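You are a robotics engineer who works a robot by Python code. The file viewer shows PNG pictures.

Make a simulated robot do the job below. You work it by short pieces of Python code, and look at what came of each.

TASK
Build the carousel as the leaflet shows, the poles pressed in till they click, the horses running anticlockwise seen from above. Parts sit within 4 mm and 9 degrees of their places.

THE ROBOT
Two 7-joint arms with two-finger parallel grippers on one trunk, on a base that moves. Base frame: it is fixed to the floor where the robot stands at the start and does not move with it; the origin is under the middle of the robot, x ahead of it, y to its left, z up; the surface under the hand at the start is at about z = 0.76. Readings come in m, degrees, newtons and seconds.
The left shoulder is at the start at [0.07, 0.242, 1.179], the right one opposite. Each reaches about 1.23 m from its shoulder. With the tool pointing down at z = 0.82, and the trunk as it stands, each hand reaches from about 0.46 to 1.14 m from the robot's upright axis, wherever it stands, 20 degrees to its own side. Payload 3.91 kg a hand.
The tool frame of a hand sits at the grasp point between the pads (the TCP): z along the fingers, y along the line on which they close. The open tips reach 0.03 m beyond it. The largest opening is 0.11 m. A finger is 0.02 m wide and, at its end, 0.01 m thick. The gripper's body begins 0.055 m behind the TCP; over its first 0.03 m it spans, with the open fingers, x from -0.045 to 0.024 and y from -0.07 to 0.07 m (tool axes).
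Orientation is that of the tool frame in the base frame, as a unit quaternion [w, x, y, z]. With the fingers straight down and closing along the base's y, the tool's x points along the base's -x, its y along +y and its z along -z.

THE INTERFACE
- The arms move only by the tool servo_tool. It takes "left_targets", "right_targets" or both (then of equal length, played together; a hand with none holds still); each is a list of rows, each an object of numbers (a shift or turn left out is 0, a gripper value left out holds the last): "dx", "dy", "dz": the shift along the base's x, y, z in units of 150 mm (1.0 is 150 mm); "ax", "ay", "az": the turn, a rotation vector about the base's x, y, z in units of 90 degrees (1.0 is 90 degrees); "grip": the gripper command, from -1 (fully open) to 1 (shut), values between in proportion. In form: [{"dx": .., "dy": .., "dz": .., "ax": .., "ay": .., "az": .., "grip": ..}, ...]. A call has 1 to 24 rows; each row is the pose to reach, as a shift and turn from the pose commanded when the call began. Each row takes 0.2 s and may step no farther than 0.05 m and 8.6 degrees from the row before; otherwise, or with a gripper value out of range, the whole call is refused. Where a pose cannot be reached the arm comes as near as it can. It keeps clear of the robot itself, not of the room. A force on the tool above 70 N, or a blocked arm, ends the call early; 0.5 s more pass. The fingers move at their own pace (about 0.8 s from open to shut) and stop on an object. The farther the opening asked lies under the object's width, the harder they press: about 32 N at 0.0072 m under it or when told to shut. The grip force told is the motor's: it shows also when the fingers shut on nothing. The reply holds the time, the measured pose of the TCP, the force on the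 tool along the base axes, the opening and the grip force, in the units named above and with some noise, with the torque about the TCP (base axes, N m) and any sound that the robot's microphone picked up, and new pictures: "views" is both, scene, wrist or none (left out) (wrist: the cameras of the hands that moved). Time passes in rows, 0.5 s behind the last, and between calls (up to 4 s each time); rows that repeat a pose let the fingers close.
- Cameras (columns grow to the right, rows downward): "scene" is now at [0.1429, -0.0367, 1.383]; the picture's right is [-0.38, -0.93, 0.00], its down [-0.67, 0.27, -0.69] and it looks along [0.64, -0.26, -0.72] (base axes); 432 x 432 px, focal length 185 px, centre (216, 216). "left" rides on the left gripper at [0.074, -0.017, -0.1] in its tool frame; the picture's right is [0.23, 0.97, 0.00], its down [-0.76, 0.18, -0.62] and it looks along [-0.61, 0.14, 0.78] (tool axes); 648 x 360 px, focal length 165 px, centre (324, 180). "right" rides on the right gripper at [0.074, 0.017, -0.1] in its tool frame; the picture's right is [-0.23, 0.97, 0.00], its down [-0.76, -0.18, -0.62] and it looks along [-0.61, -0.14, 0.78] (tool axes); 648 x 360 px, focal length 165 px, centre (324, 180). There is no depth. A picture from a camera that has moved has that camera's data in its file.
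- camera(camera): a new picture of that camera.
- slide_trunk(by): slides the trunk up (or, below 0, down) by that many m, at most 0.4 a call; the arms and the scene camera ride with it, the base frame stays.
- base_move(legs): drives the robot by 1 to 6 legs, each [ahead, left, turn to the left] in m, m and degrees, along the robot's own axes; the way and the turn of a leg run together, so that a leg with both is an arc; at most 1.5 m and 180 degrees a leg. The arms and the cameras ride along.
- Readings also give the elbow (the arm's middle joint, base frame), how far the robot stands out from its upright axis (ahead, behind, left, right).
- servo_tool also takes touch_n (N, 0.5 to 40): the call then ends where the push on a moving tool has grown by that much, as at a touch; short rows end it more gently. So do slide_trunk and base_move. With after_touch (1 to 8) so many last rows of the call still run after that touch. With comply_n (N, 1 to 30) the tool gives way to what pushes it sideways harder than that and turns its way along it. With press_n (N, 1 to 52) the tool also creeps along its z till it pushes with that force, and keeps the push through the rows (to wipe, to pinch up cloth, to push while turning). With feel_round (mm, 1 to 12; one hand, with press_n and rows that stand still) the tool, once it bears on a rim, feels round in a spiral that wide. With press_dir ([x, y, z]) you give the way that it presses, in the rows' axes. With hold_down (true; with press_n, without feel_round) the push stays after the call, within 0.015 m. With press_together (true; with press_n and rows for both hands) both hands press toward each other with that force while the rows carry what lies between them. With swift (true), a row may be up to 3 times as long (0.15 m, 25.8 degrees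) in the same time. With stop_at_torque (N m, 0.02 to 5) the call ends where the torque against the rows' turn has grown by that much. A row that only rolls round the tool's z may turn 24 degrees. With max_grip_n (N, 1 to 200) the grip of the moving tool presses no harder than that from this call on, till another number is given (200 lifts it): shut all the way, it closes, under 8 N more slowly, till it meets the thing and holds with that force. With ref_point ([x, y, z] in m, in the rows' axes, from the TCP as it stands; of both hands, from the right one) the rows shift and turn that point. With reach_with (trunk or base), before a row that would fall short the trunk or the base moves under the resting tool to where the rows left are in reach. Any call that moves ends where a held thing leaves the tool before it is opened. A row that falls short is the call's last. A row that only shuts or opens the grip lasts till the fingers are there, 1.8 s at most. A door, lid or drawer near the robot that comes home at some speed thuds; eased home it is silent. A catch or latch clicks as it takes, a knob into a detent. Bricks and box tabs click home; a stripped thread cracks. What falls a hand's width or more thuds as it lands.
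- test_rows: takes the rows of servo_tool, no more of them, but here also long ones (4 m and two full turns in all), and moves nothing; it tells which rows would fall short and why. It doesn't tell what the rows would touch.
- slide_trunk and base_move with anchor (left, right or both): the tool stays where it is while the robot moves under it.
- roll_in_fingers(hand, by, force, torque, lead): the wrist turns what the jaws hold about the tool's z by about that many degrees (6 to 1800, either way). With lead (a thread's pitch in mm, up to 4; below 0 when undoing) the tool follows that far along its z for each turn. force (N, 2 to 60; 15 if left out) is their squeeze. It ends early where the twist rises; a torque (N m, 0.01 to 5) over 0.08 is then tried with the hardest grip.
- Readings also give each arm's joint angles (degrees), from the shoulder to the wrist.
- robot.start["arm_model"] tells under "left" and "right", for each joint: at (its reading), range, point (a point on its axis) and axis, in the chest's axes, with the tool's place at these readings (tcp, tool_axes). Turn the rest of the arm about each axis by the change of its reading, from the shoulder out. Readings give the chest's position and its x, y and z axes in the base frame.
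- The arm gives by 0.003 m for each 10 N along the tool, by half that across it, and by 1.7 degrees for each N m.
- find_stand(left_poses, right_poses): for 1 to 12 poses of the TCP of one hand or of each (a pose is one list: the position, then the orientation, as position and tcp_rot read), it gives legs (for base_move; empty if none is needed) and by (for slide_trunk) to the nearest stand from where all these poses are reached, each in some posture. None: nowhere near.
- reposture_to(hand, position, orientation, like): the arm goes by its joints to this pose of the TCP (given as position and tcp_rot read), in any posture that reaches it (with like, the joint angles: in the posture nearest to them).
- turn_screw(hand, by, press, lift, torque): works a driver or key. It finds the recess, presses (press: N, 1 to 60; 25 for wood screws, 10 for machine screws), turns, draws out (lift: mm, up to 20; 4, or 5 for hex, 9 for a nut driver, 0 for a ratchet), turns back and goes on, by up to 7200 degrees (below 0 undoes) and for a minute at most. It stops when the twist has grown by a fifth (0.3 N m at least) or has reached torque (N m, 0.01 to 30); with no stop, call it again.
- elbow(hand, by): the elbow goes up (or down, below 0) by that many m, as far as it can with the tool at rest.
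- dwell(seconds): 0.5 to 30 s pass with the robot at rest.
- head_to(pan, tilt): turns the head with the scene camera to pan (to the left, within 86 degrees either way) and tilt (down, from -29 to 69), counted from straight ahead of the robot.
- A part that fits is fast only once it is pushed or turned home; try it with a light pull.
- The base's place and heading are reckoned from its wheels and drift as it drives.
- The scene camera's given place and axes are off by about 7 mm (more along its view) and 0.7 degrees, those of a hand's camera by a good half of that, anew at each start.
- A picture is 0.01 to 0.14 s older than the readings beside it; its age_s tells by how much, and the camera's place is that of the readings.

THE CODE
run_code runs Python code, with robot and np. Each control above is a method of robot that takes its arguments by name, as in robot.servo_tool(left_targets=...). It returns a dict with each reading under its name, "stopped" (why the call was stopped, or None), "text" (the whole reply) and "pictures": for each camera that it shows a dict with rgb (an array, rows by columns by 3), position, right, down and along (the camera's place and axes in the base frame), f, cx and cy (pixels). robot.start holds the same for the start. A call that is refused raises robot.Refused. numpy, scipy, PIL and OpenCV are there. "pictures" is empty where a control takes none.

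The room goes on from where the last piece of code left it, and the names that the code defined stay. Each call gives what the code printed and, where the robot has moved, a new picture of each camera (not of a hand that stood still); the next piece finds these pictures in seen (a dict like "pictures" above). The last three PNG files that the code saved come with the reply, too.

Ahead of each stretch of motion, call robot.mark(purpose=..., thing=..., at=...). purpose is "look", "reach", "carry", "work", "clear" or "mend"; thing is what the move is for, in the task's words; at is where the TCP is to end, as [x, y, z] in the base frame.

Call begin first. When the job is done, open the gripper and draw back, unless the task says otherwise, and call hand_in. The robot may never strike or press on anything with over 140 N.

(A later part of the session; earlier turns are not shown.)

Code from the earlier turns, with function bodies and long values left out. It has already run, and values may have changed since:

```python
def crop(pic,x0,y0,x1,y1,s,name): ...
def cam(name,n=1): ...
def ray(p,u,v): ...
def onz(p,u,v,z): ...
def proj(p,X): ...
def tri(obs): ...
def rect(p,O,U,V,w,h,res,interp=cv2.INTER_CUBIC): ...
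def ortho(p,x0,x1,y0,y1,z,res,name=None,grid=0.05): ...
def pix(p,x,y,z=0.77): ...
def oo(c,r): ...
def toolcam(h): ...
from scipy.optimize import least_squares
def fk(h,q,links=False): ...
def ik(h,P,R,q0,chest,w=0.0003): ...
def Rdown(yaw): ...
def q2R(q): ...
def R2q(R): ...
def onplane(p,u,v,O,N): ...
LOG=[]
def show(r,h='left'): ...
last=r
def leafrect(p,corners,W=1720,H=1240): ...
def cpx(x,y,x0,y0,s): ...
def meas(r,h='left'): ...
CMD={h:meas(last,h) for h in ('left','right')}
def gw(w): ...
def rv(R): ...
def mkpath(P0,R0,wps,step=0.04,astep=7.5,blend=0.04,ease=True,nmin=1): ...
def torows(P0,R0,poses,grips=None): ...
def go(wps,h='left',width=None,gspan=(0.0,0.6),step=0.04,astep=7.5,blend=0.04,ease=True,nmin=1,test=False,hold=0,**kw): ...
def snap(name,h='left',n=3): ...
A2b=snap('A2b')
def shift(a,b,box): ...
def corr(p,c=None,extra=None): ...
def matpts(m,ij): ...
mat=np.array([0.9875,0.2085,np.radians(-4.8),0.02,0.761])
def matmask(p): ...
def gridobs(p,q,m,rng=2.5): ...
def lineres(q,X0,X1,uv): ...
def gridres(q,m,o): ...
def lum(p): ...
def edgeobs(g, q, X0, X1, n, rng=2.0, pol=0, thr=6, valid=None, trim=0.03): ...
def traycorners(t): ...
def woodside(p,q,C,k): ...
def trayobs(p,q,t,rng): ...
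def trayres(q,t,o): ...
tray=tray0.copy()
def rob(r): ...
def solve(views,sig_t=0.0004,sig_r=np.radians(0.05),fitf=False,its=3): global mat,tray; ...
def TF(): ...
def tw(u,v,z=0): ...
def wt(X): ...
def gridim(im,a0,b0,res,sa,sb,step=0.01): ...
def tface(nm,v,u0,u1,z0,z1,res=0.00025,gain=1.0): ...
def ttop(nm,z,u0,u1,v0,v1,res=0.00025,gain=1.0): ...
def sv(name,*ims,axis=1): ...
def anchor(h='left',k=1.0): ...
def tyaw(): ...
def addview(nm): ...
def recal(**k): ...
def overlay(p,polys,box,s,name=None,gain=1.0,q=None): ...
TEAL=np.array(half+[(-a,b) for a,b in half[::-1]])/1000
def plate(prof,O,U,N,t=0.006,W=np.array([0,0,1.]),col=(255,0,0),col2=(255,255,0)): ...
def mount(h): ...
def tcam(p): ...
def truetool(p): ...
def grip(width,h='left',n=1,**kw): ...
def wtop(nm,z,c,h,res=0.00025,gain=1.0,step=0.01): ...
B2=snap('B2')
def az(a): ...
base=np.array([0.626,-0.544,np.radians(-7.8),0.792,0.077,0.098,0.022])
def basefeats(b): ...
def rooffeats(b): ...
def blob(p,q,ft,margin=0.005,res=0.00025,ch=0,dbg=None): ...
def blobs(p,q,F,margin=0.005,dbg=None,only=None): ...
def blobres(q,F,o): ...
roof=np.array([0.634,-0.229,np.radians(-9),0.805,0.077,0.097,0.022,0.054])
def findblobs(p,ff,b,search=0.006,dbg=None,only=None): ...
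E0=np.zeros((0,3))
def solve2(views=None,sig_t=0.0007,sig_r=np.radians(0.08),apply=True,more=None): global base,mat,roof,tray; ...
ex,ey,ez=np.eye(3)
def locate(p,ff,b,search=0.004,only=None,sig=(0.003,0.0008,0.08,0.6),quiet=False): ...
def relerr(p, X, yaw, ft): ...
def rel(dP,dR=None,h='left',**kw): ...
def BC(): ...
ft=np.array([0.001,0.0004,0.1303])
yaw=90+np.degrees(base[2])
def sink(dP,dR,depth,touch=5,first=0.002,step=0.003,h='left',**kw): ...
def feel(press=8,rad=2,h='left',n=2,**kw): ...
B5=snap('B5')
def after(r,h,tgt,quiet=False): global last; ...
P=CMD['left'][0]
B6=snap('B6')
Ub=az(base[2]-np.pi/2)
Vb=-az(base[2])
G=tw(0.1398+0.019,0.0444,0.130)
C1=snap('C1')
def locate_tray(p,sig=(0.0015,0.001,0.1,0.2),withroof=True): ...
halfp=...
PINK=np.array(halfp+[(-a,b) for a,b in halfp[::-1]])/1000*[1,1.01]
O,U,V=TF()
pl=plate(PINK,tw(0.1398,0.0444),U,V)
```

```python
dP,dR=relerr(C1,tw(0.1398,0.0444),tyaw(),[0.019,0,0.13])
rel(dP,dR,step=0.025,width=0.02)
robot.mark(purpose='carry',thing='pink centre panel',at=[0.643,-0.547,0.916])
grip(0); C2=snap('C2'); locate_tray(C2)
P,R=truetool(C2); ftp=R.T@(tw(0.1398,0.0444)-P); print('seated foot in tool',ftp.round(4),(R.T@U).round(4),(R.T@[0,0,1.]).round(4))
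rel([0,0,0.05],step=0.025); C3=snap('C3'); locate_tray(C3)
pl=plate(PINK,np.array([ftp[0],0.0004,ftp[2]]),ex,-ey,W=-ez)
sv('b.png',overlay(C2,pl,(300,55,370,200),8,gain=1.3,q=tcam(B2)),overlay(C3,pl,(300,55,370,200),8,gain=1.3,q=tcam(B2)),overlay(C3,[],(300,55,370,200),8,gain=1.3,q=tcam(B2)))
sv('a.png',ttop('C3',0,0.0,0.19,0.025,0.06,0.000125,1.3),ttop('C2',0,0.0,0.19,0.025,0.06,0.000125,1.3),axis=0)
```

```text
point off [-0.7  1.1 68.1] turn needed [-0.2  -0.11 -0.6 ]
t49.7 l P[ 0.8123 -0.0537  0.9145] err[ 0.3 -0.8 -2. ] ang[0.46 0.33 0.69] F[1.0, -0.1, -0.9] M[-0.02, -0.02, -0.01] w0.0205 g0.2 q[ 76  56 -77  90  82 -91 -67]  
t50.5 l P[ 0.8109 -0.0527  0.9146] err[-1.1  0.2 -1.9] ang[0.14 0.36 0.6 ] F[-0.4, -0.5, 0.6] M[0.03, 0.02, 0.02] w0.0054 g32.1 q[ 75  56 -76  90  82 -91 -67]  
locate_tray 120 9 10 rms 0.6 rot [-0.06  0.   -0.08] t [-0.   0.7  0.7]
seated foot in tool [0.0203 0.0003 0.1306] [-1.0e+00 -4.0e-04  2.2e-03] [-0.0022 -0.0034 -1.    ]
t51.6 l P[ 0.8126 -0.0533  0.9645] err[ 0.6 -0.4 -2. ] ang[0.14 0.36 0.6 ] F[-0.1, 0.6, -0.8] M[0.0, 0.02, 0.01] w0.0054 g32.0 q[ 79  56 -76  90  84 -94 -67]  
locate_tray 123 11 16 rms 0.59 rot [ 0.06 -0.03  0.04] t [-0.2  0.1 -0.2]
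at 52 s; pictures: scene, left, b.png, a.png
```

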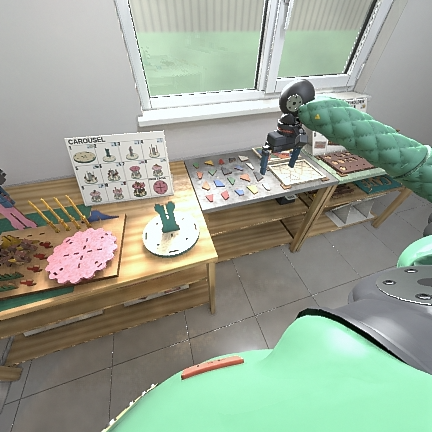

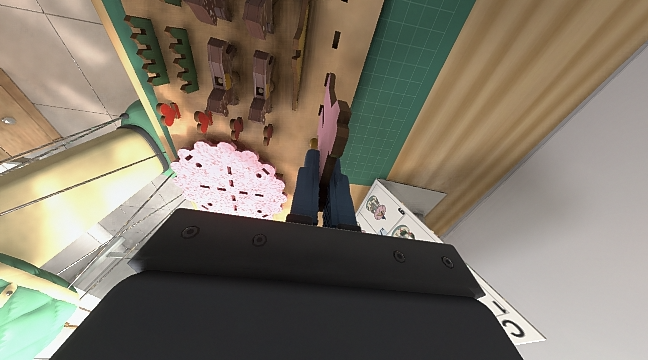

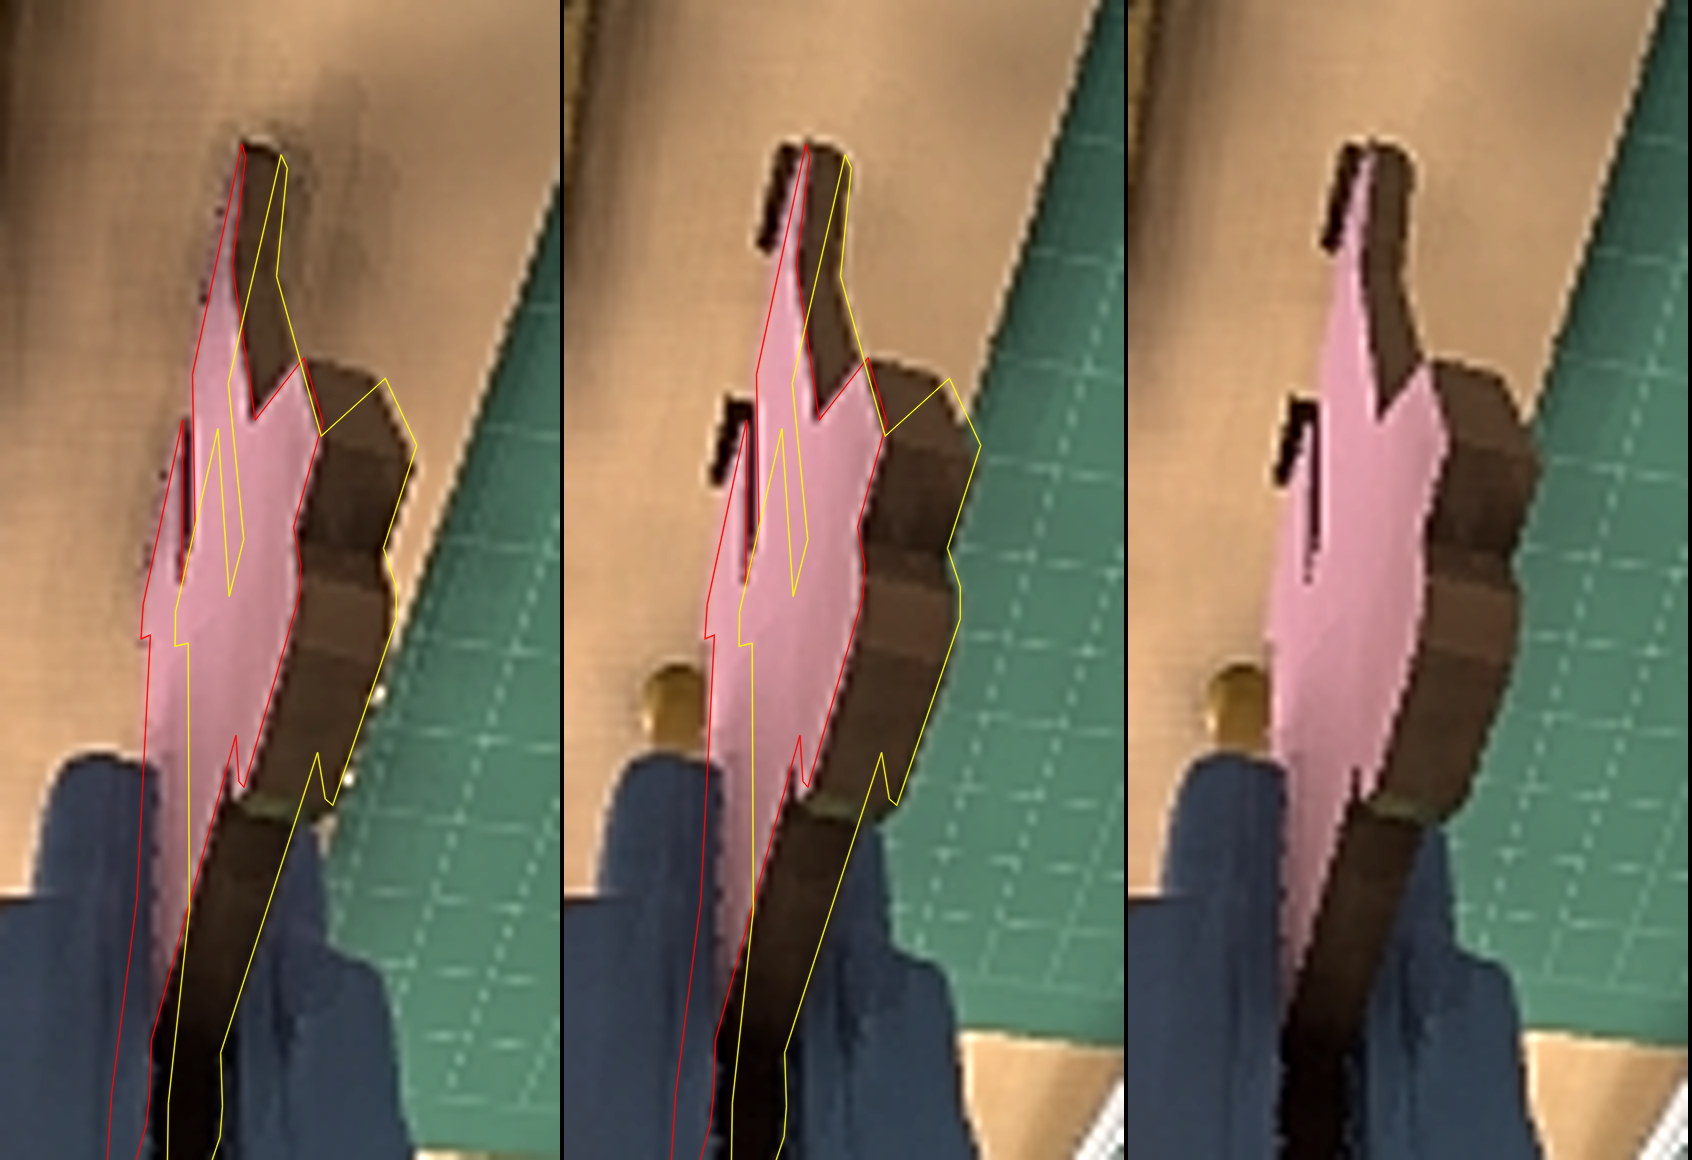

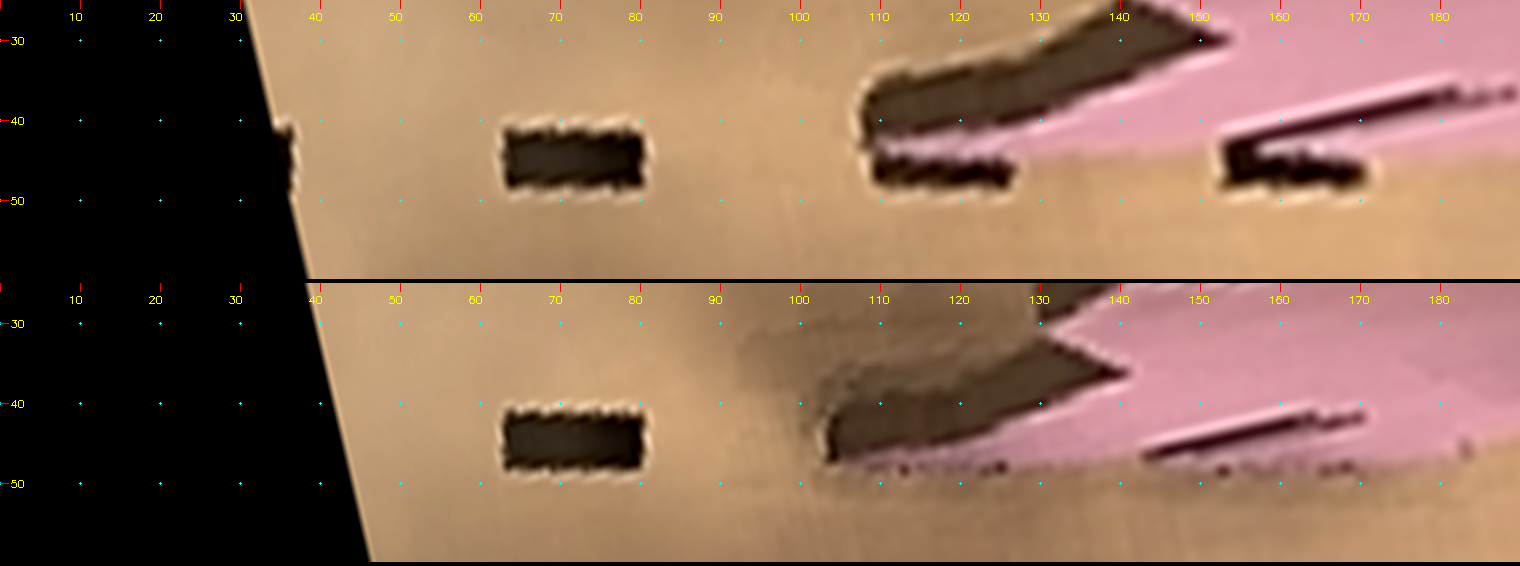

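```python
ftp=np.array([0.0203,0.0004,0.1306]); yawp=180+np.degrees(base[2]); Rp=Rdown(yawp)
anchor(k=0.5)
T=BC()+[0,0,0.186]-Rp@ftp; print(T)
P=CMD['left'][0]
wps=[(P+[-0.03,0.005,0.09],None),((0.71,-0.20,1.115),Rdown(115)),(T+[0.005,0.05,0.012],Rdown(yawp-5)),(T,Rp)]
print(go(wps,test=True))
go(wps,step=0.045,blend=0.06,hold=1); C4=snap('C4'); o=locate(C4,basefeats,base,0.006)
dP,dR=relerr(C4,BC()+[0,0,0.175],yawp,ftp)
Ub=az(base[2]-np.pi/2); Vb=-az(base[2])
pl=plate(TEAL*[1,1.01],BC(),Ub,Vb)
sv('a.png',overlay(C4,pl,(260,20,390,160),7),overlay(C4,[],(260,20,390,160),7))
```

```text
[ 0.64392556 -0.54764457  1.10258583]
every row is in reach
t55.6 l P[ 0.6421 -0.5488  1.1006] err[-1.8 -1.2 -2. ] ang[-0.09  0.35  0.13] F[0.3, 0.1, -0.1] M[0.01, 0.02, 0.0] w0.0054 g32.0 q[ 93  24 -81 108  96 -99  77]  
locate [ 1  3  4  6  7  8  9 10] rms 0.61 rot [-0.   -0.    0.03] t [-0.5 -0.6 -0.2]
  point off [-1.3 -0.1  9.8] turn needed [ 0.03 -0.26 -0.25]
at 56 s; pictures: scene, left, a.png
```

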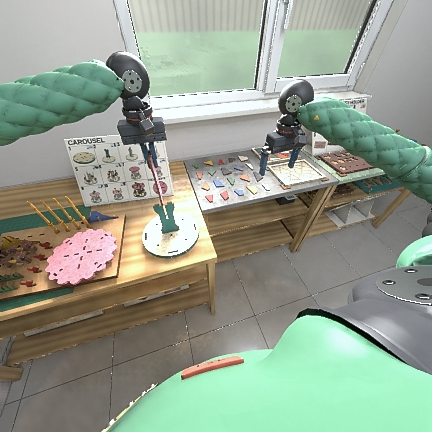

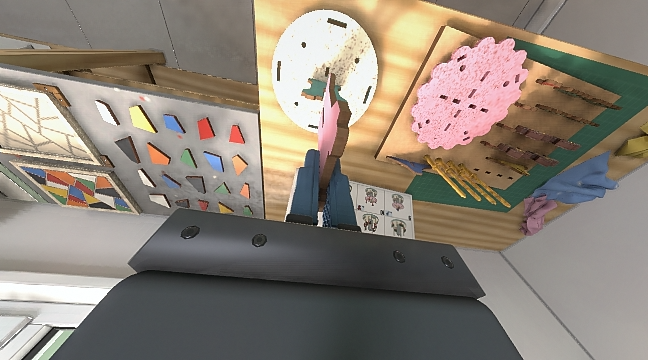

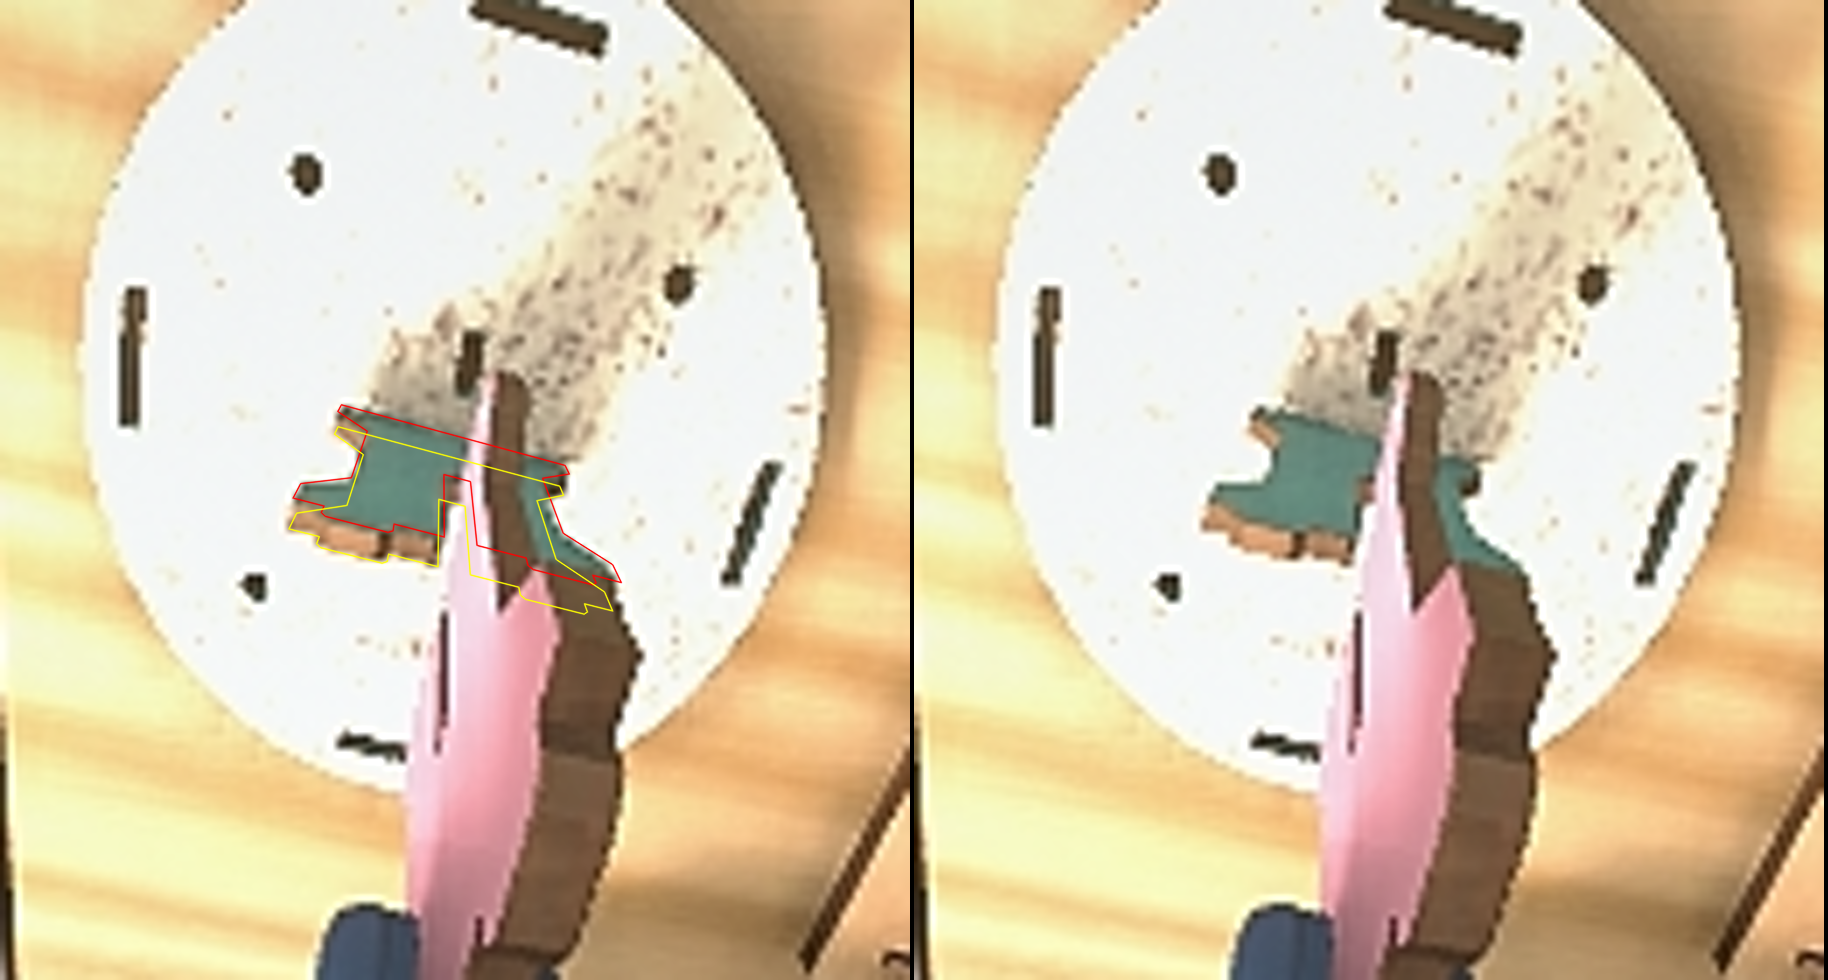

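```python
dP,dR=relerr(C4,BC()+[0,0,0.153],yawp,ftp)
rel(dP,dR,step=0.014,hold=1); C5=snap('C5'); o=locate(C5,basefeats,base,0.003,only=[0,3,4,6,7,8,9,10])
dP,dR=relerr(C5,BC()+[0,0,0.153],yawp,ftp)
sv('a.png',overlay(C5,pl,(280,50,380,150),9),overlay(C5,[],(280,50,380,150),9))
```

```text
point off [-1.3 -0.1 31.8] turn needed [ 0.03 -0.26 -0.25]
t56.7 l P[ 0.6432 -0.5486  1.0696] err[-1.5 -0.9 -1.3] ang[-0.26  0.16  0.27] F[-0.4, 0.4, -0.5] M[-0.01, 0.0, -0.02] w0.0054 g32.1 q[ 91  25 -82 109  93 -97  77]  
locate [ 3  4  6  7  9 10] rms 0.07 rot [-0.   -0.   -0.08] t [ 0.4 -0.8 -0.2]
  point off [ 0.3 -0.3 -1.4] turn needed [ 0.2   0.07 -0.11]
at 57 s; pictures: scene, left, a.png
```

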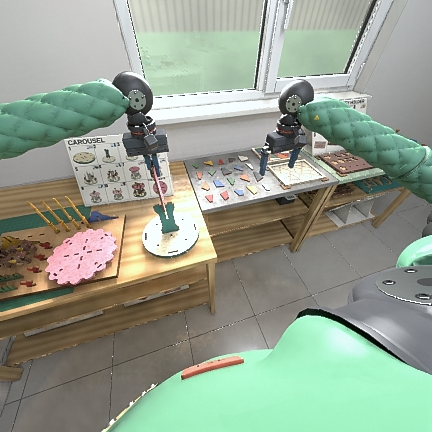

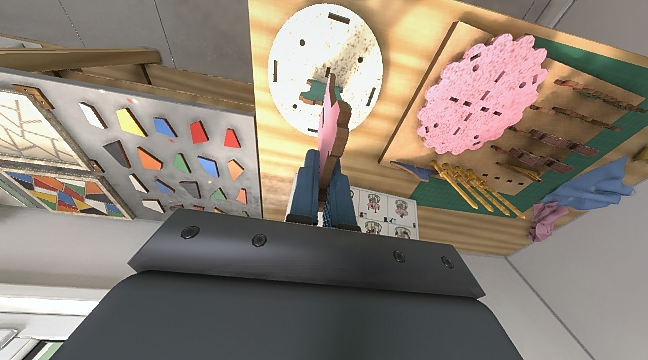

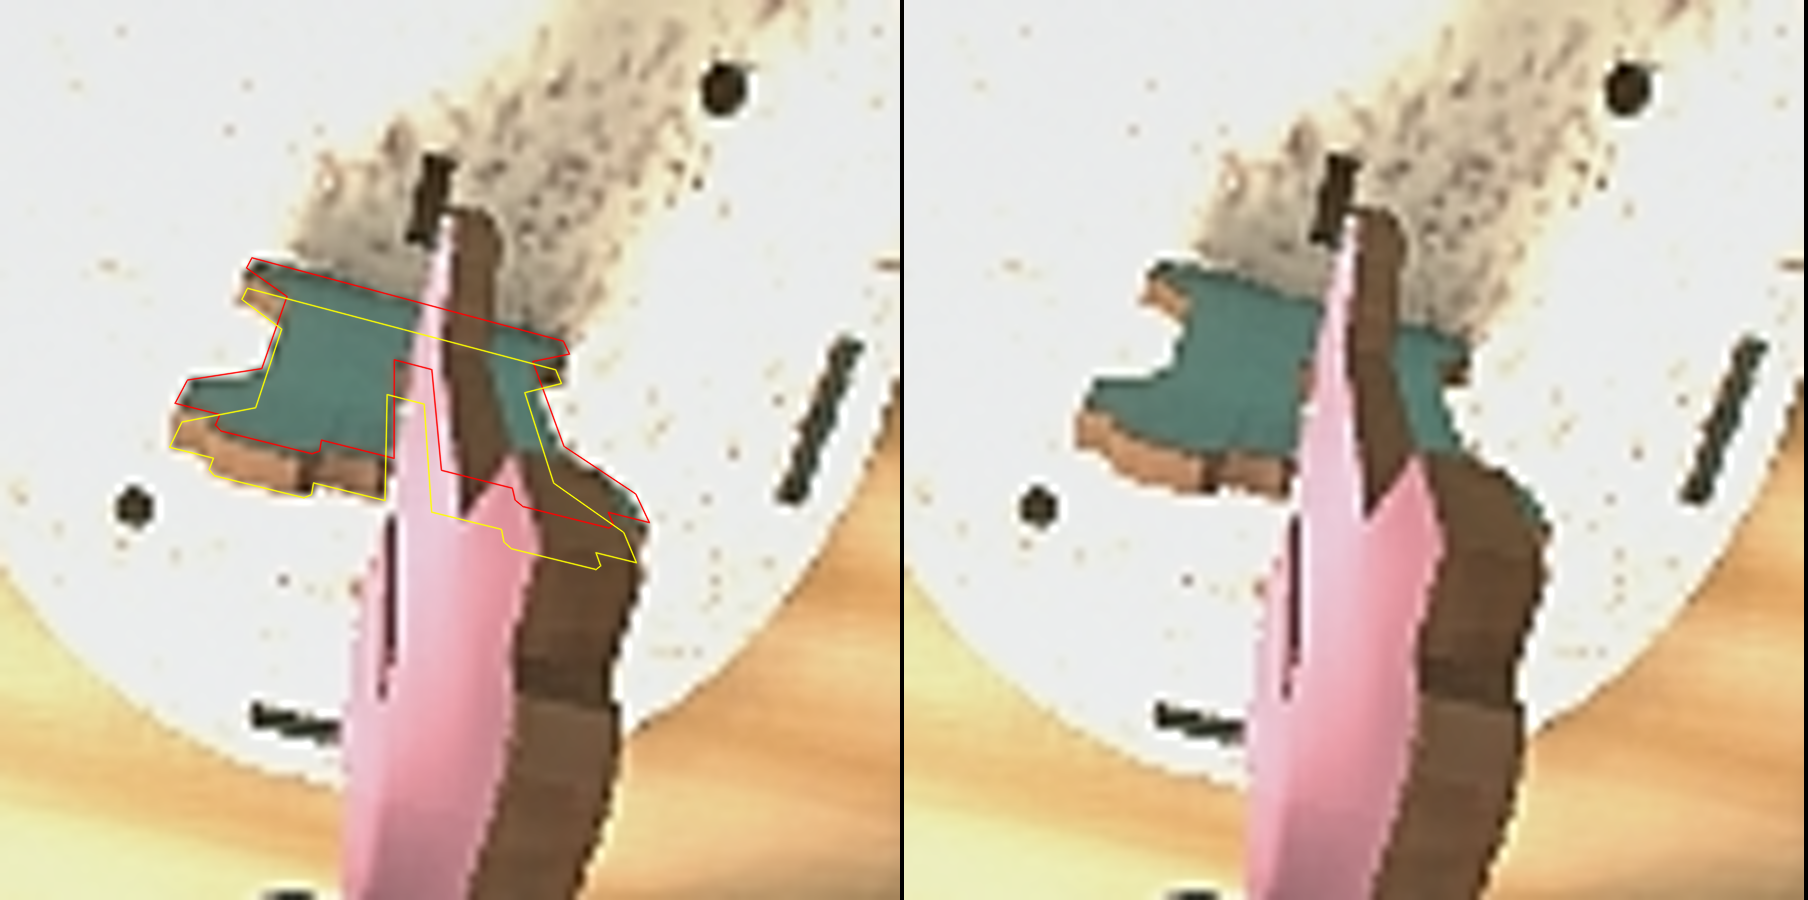

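```python
sink(dP*0.7,None,0.1516-0.018,touch=5,step=0.007); C6=snap('C6'); o=locate(C6,basefeats,base,0.003,only=[0,3,4,6,7,9,10])
dP,dR=relerr(C6,BC(),yawp,ftp)
sv('a.png',overlay(C6,pl,(240,40,410,220),5),overlay(C6,[],(240,40,410,220),5))
```

```text
t62.6 l P[ 0.645  -0.5502  0.9366] err[ 0.4 -2.4 -0.7] ang[-0.26  0.16  0.27] F[-0.1, 0.8, 0.0] M[0.04, 0.02, 0.0] w0.0054 g31.9 q[ 84  25 -88 109  84 -91  76]  
locate [ 4  6 10] rms 0.03 rot [-0.01 -0.   -0.06] t [ 1.4 -0.6 -0.1]
  point off [ 1.1 -1.6 19.2] turn needed [ 0.11  0.01 -0.18]
at 63 s; pictures: scene, left, a.png
```

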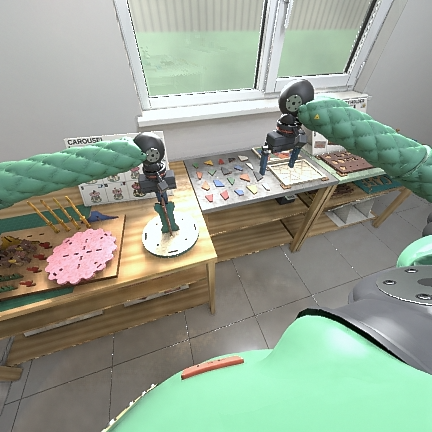

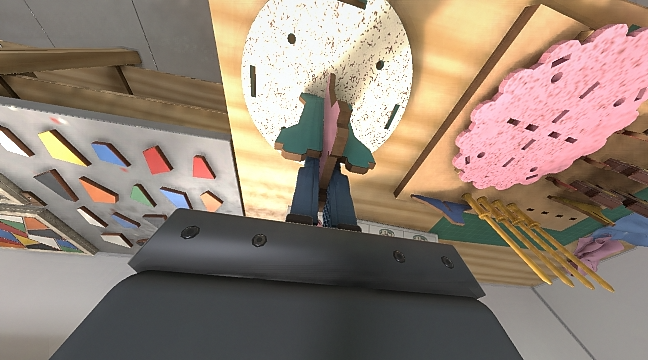

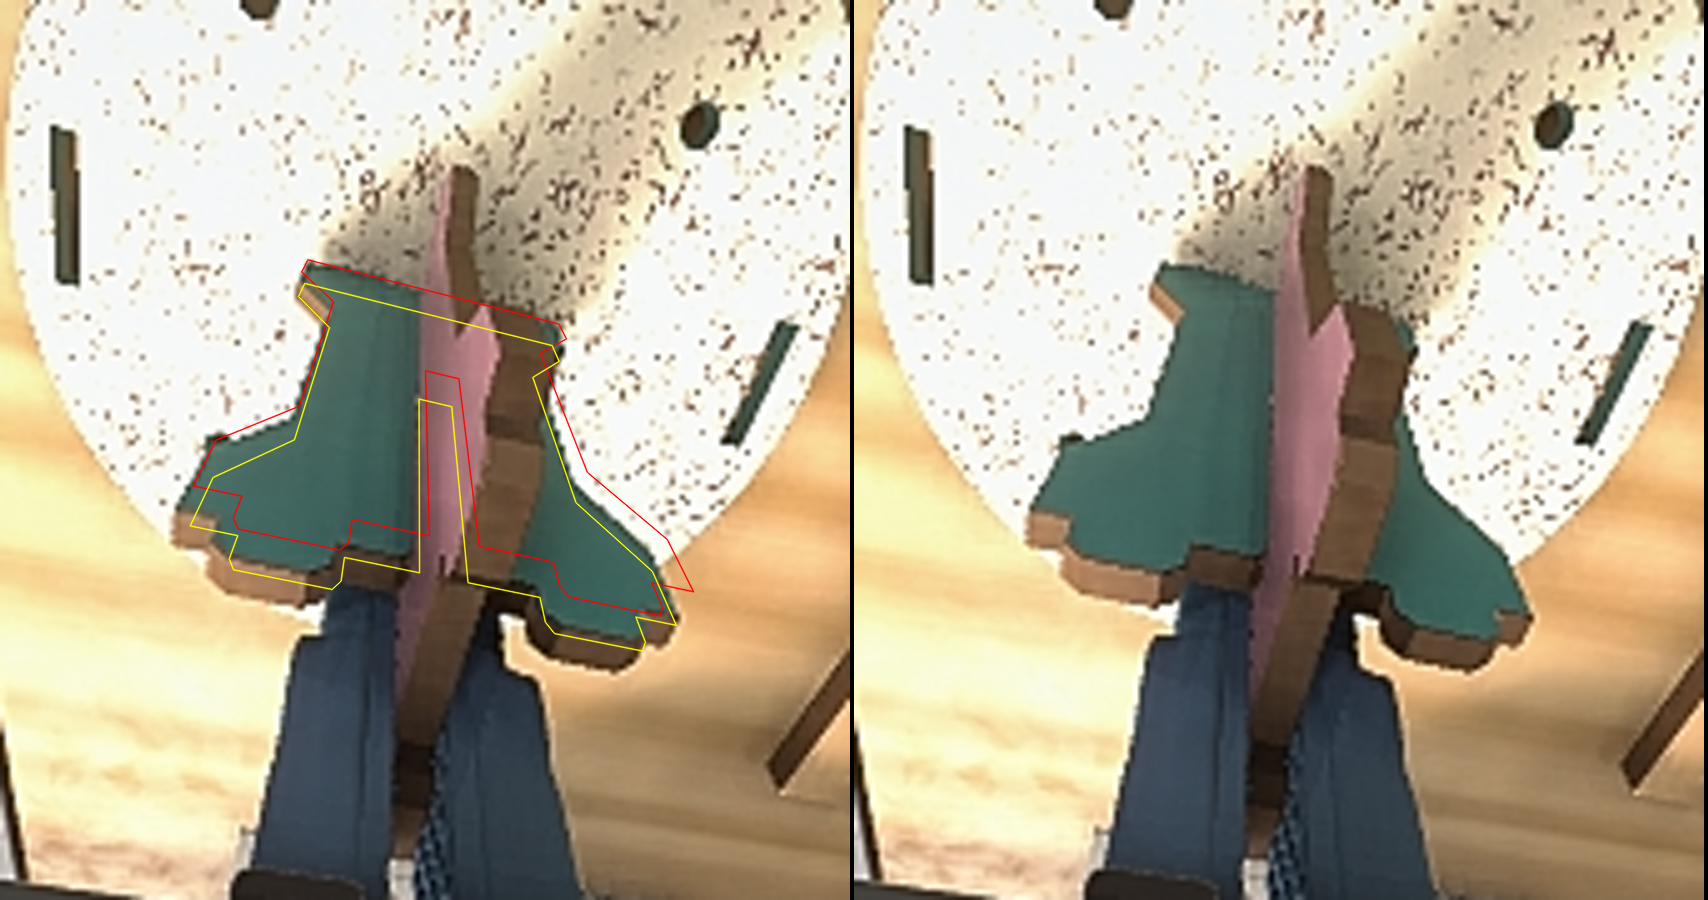

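```python
robot.mark(purpose='work',thing='pink centre panel',at=[0.644,-0.548,0.916])
sink(dP,dR,0.0192+0.004,touch=8,first=0.003,step=0.003); C7=snap('C7'); o=locate(C7,basefeats,base,0.003,only=[0,3,4,6,7,9,10])
dP,dR=relerr(C7,BC(),yawp,ftp)
pl2=plate(PINK,BC(),Vb,Ub,col=(0,0,255),col2=(0,255,255))
sv('a.png',overlay(C7,pl+pl2,(240,40,410,220),5),overlay(C7,[],(240,40,410,220),5))
```

```text
t65.1 l P[ 0.6423 -0.5472  0.9164] err[0. 0. 0.] ang[0. 0. 0.] F[-0.7, -0.9, 2.6] M[-0.06, 0.04, 0.04] w0.0054 g31.7 q[ 83  25 -89 109  83 -90  76] | STOP: stopped in row 8 (left hand): the force on the tool changed by as much as was asked; the commanded pose now lies on the row's line 
locate [ 3  4  6 10] rms 0.15 rot [-0.02  0.    0.11] t [-0.1 -0.6 -0.5]
  point off [ 0.5  1.  -0. ] turn needed [0.27 0.03 0.1 ]
at 65 s; pictures: scene, left, a.png
```

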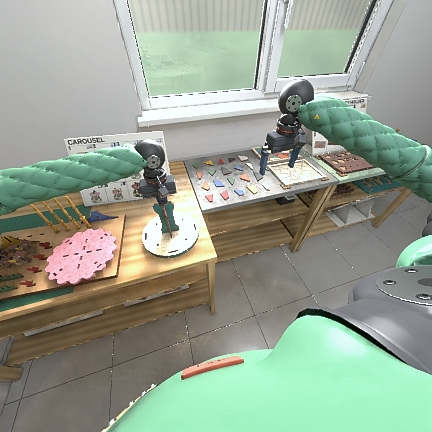

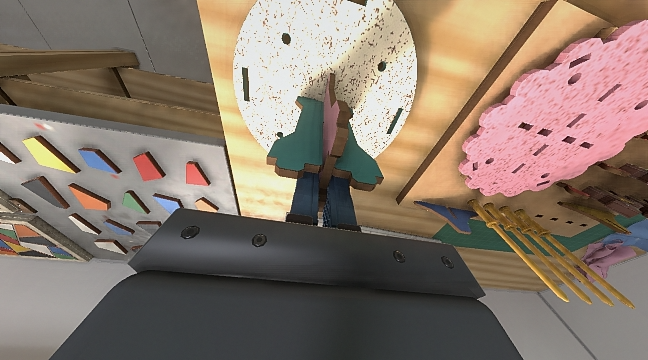

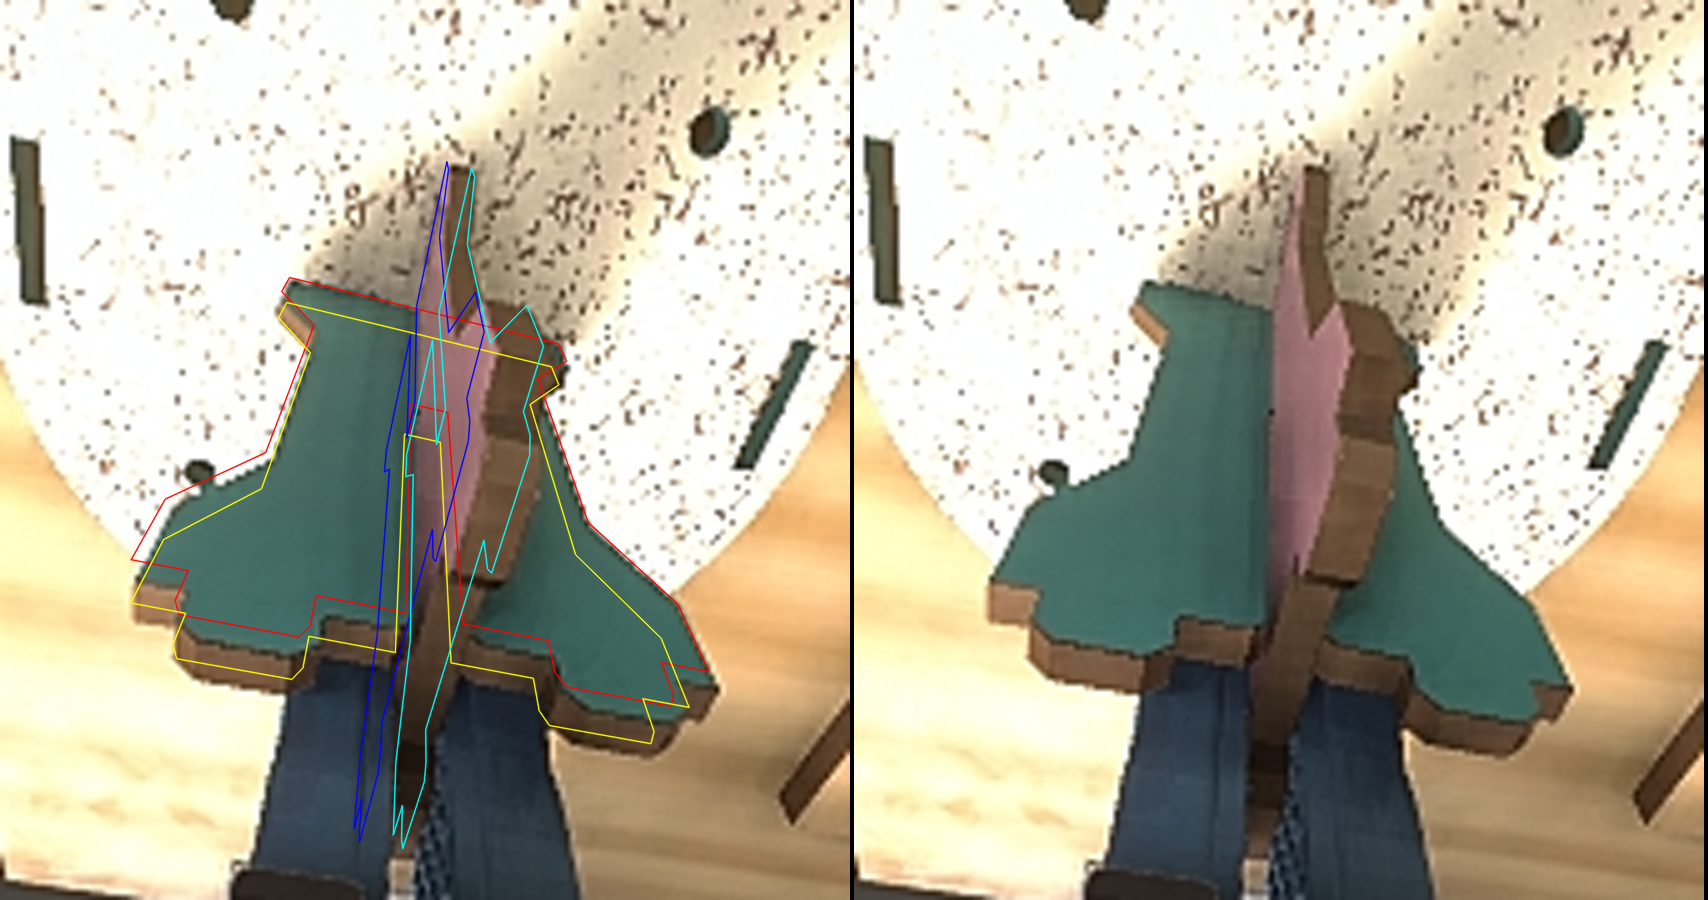

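```python
robot.mark(purpose='clear',thing='pink centre panel',at=[0.66,-0.53,1.02])
grip(0.026)
P=CMD['left'][0]
go([(P+[0,0,0.07],None),(P+[0.025,0.02,0.10],Rdown(160))],step=0.035,blend=0.02); C8=snap('C8'); locate(C8,basefeats,base,only=[0,1,3,4,6,7,9,10])
sv('a.png',overlay(C8,pl+pl2,(250,20,380,160),7),overlay(C8,[],(250,20,380,160),7))
sv('b.png',*[ttop(n,z,0.19,0.37,0.03,0.06,0.000125,1.3) for n,z in [('A1',0.167),('A2b',0.167),('L1',0.167),('A1',0.002),('A2b',0.002)]],axis=0)
for n in ['C4','C5','C7']: pass
sv('c.png',tface('A2b',0.0444,0.19,0.37,-0.01,0.18,res=0.00025,gain=1.3),tface('C7',0.0444,0.19,0.37,-0.01,0.18,res=0.00025,gain=1.3))
```

```text
t65.7 l P[ 0.6418 -0.5471  0.9161] err[-0.5  0.1 -0.3] ang[ 0.56 -0.27  0.  ] F[0.1, -0.2, 0.0] M[0.02, 0.01, 0.01] w0.0255 g0.0 q[ 83  25 -89 109  82 -90  76]  
t67.3 l P[ 0.6673 -0.5261  1.017 ] err[0.  1.1 0.6] ang[ 0.19 -0.27 -0.15] F[-0.3, -0.9, -0.8] M[0.0, 0.0, -0.02] w0.0255 g0.1 q[ 89  27 -85 108  90 -95  61]  
locate [ 0  1  3  4  6  9 10] rms 0.13 rot [-0.01 -0.01 -0.11] t [ 0.6 -0.5  0.6]
at 67 s; pictures: scene, left, a.png, b.png, c.png
```

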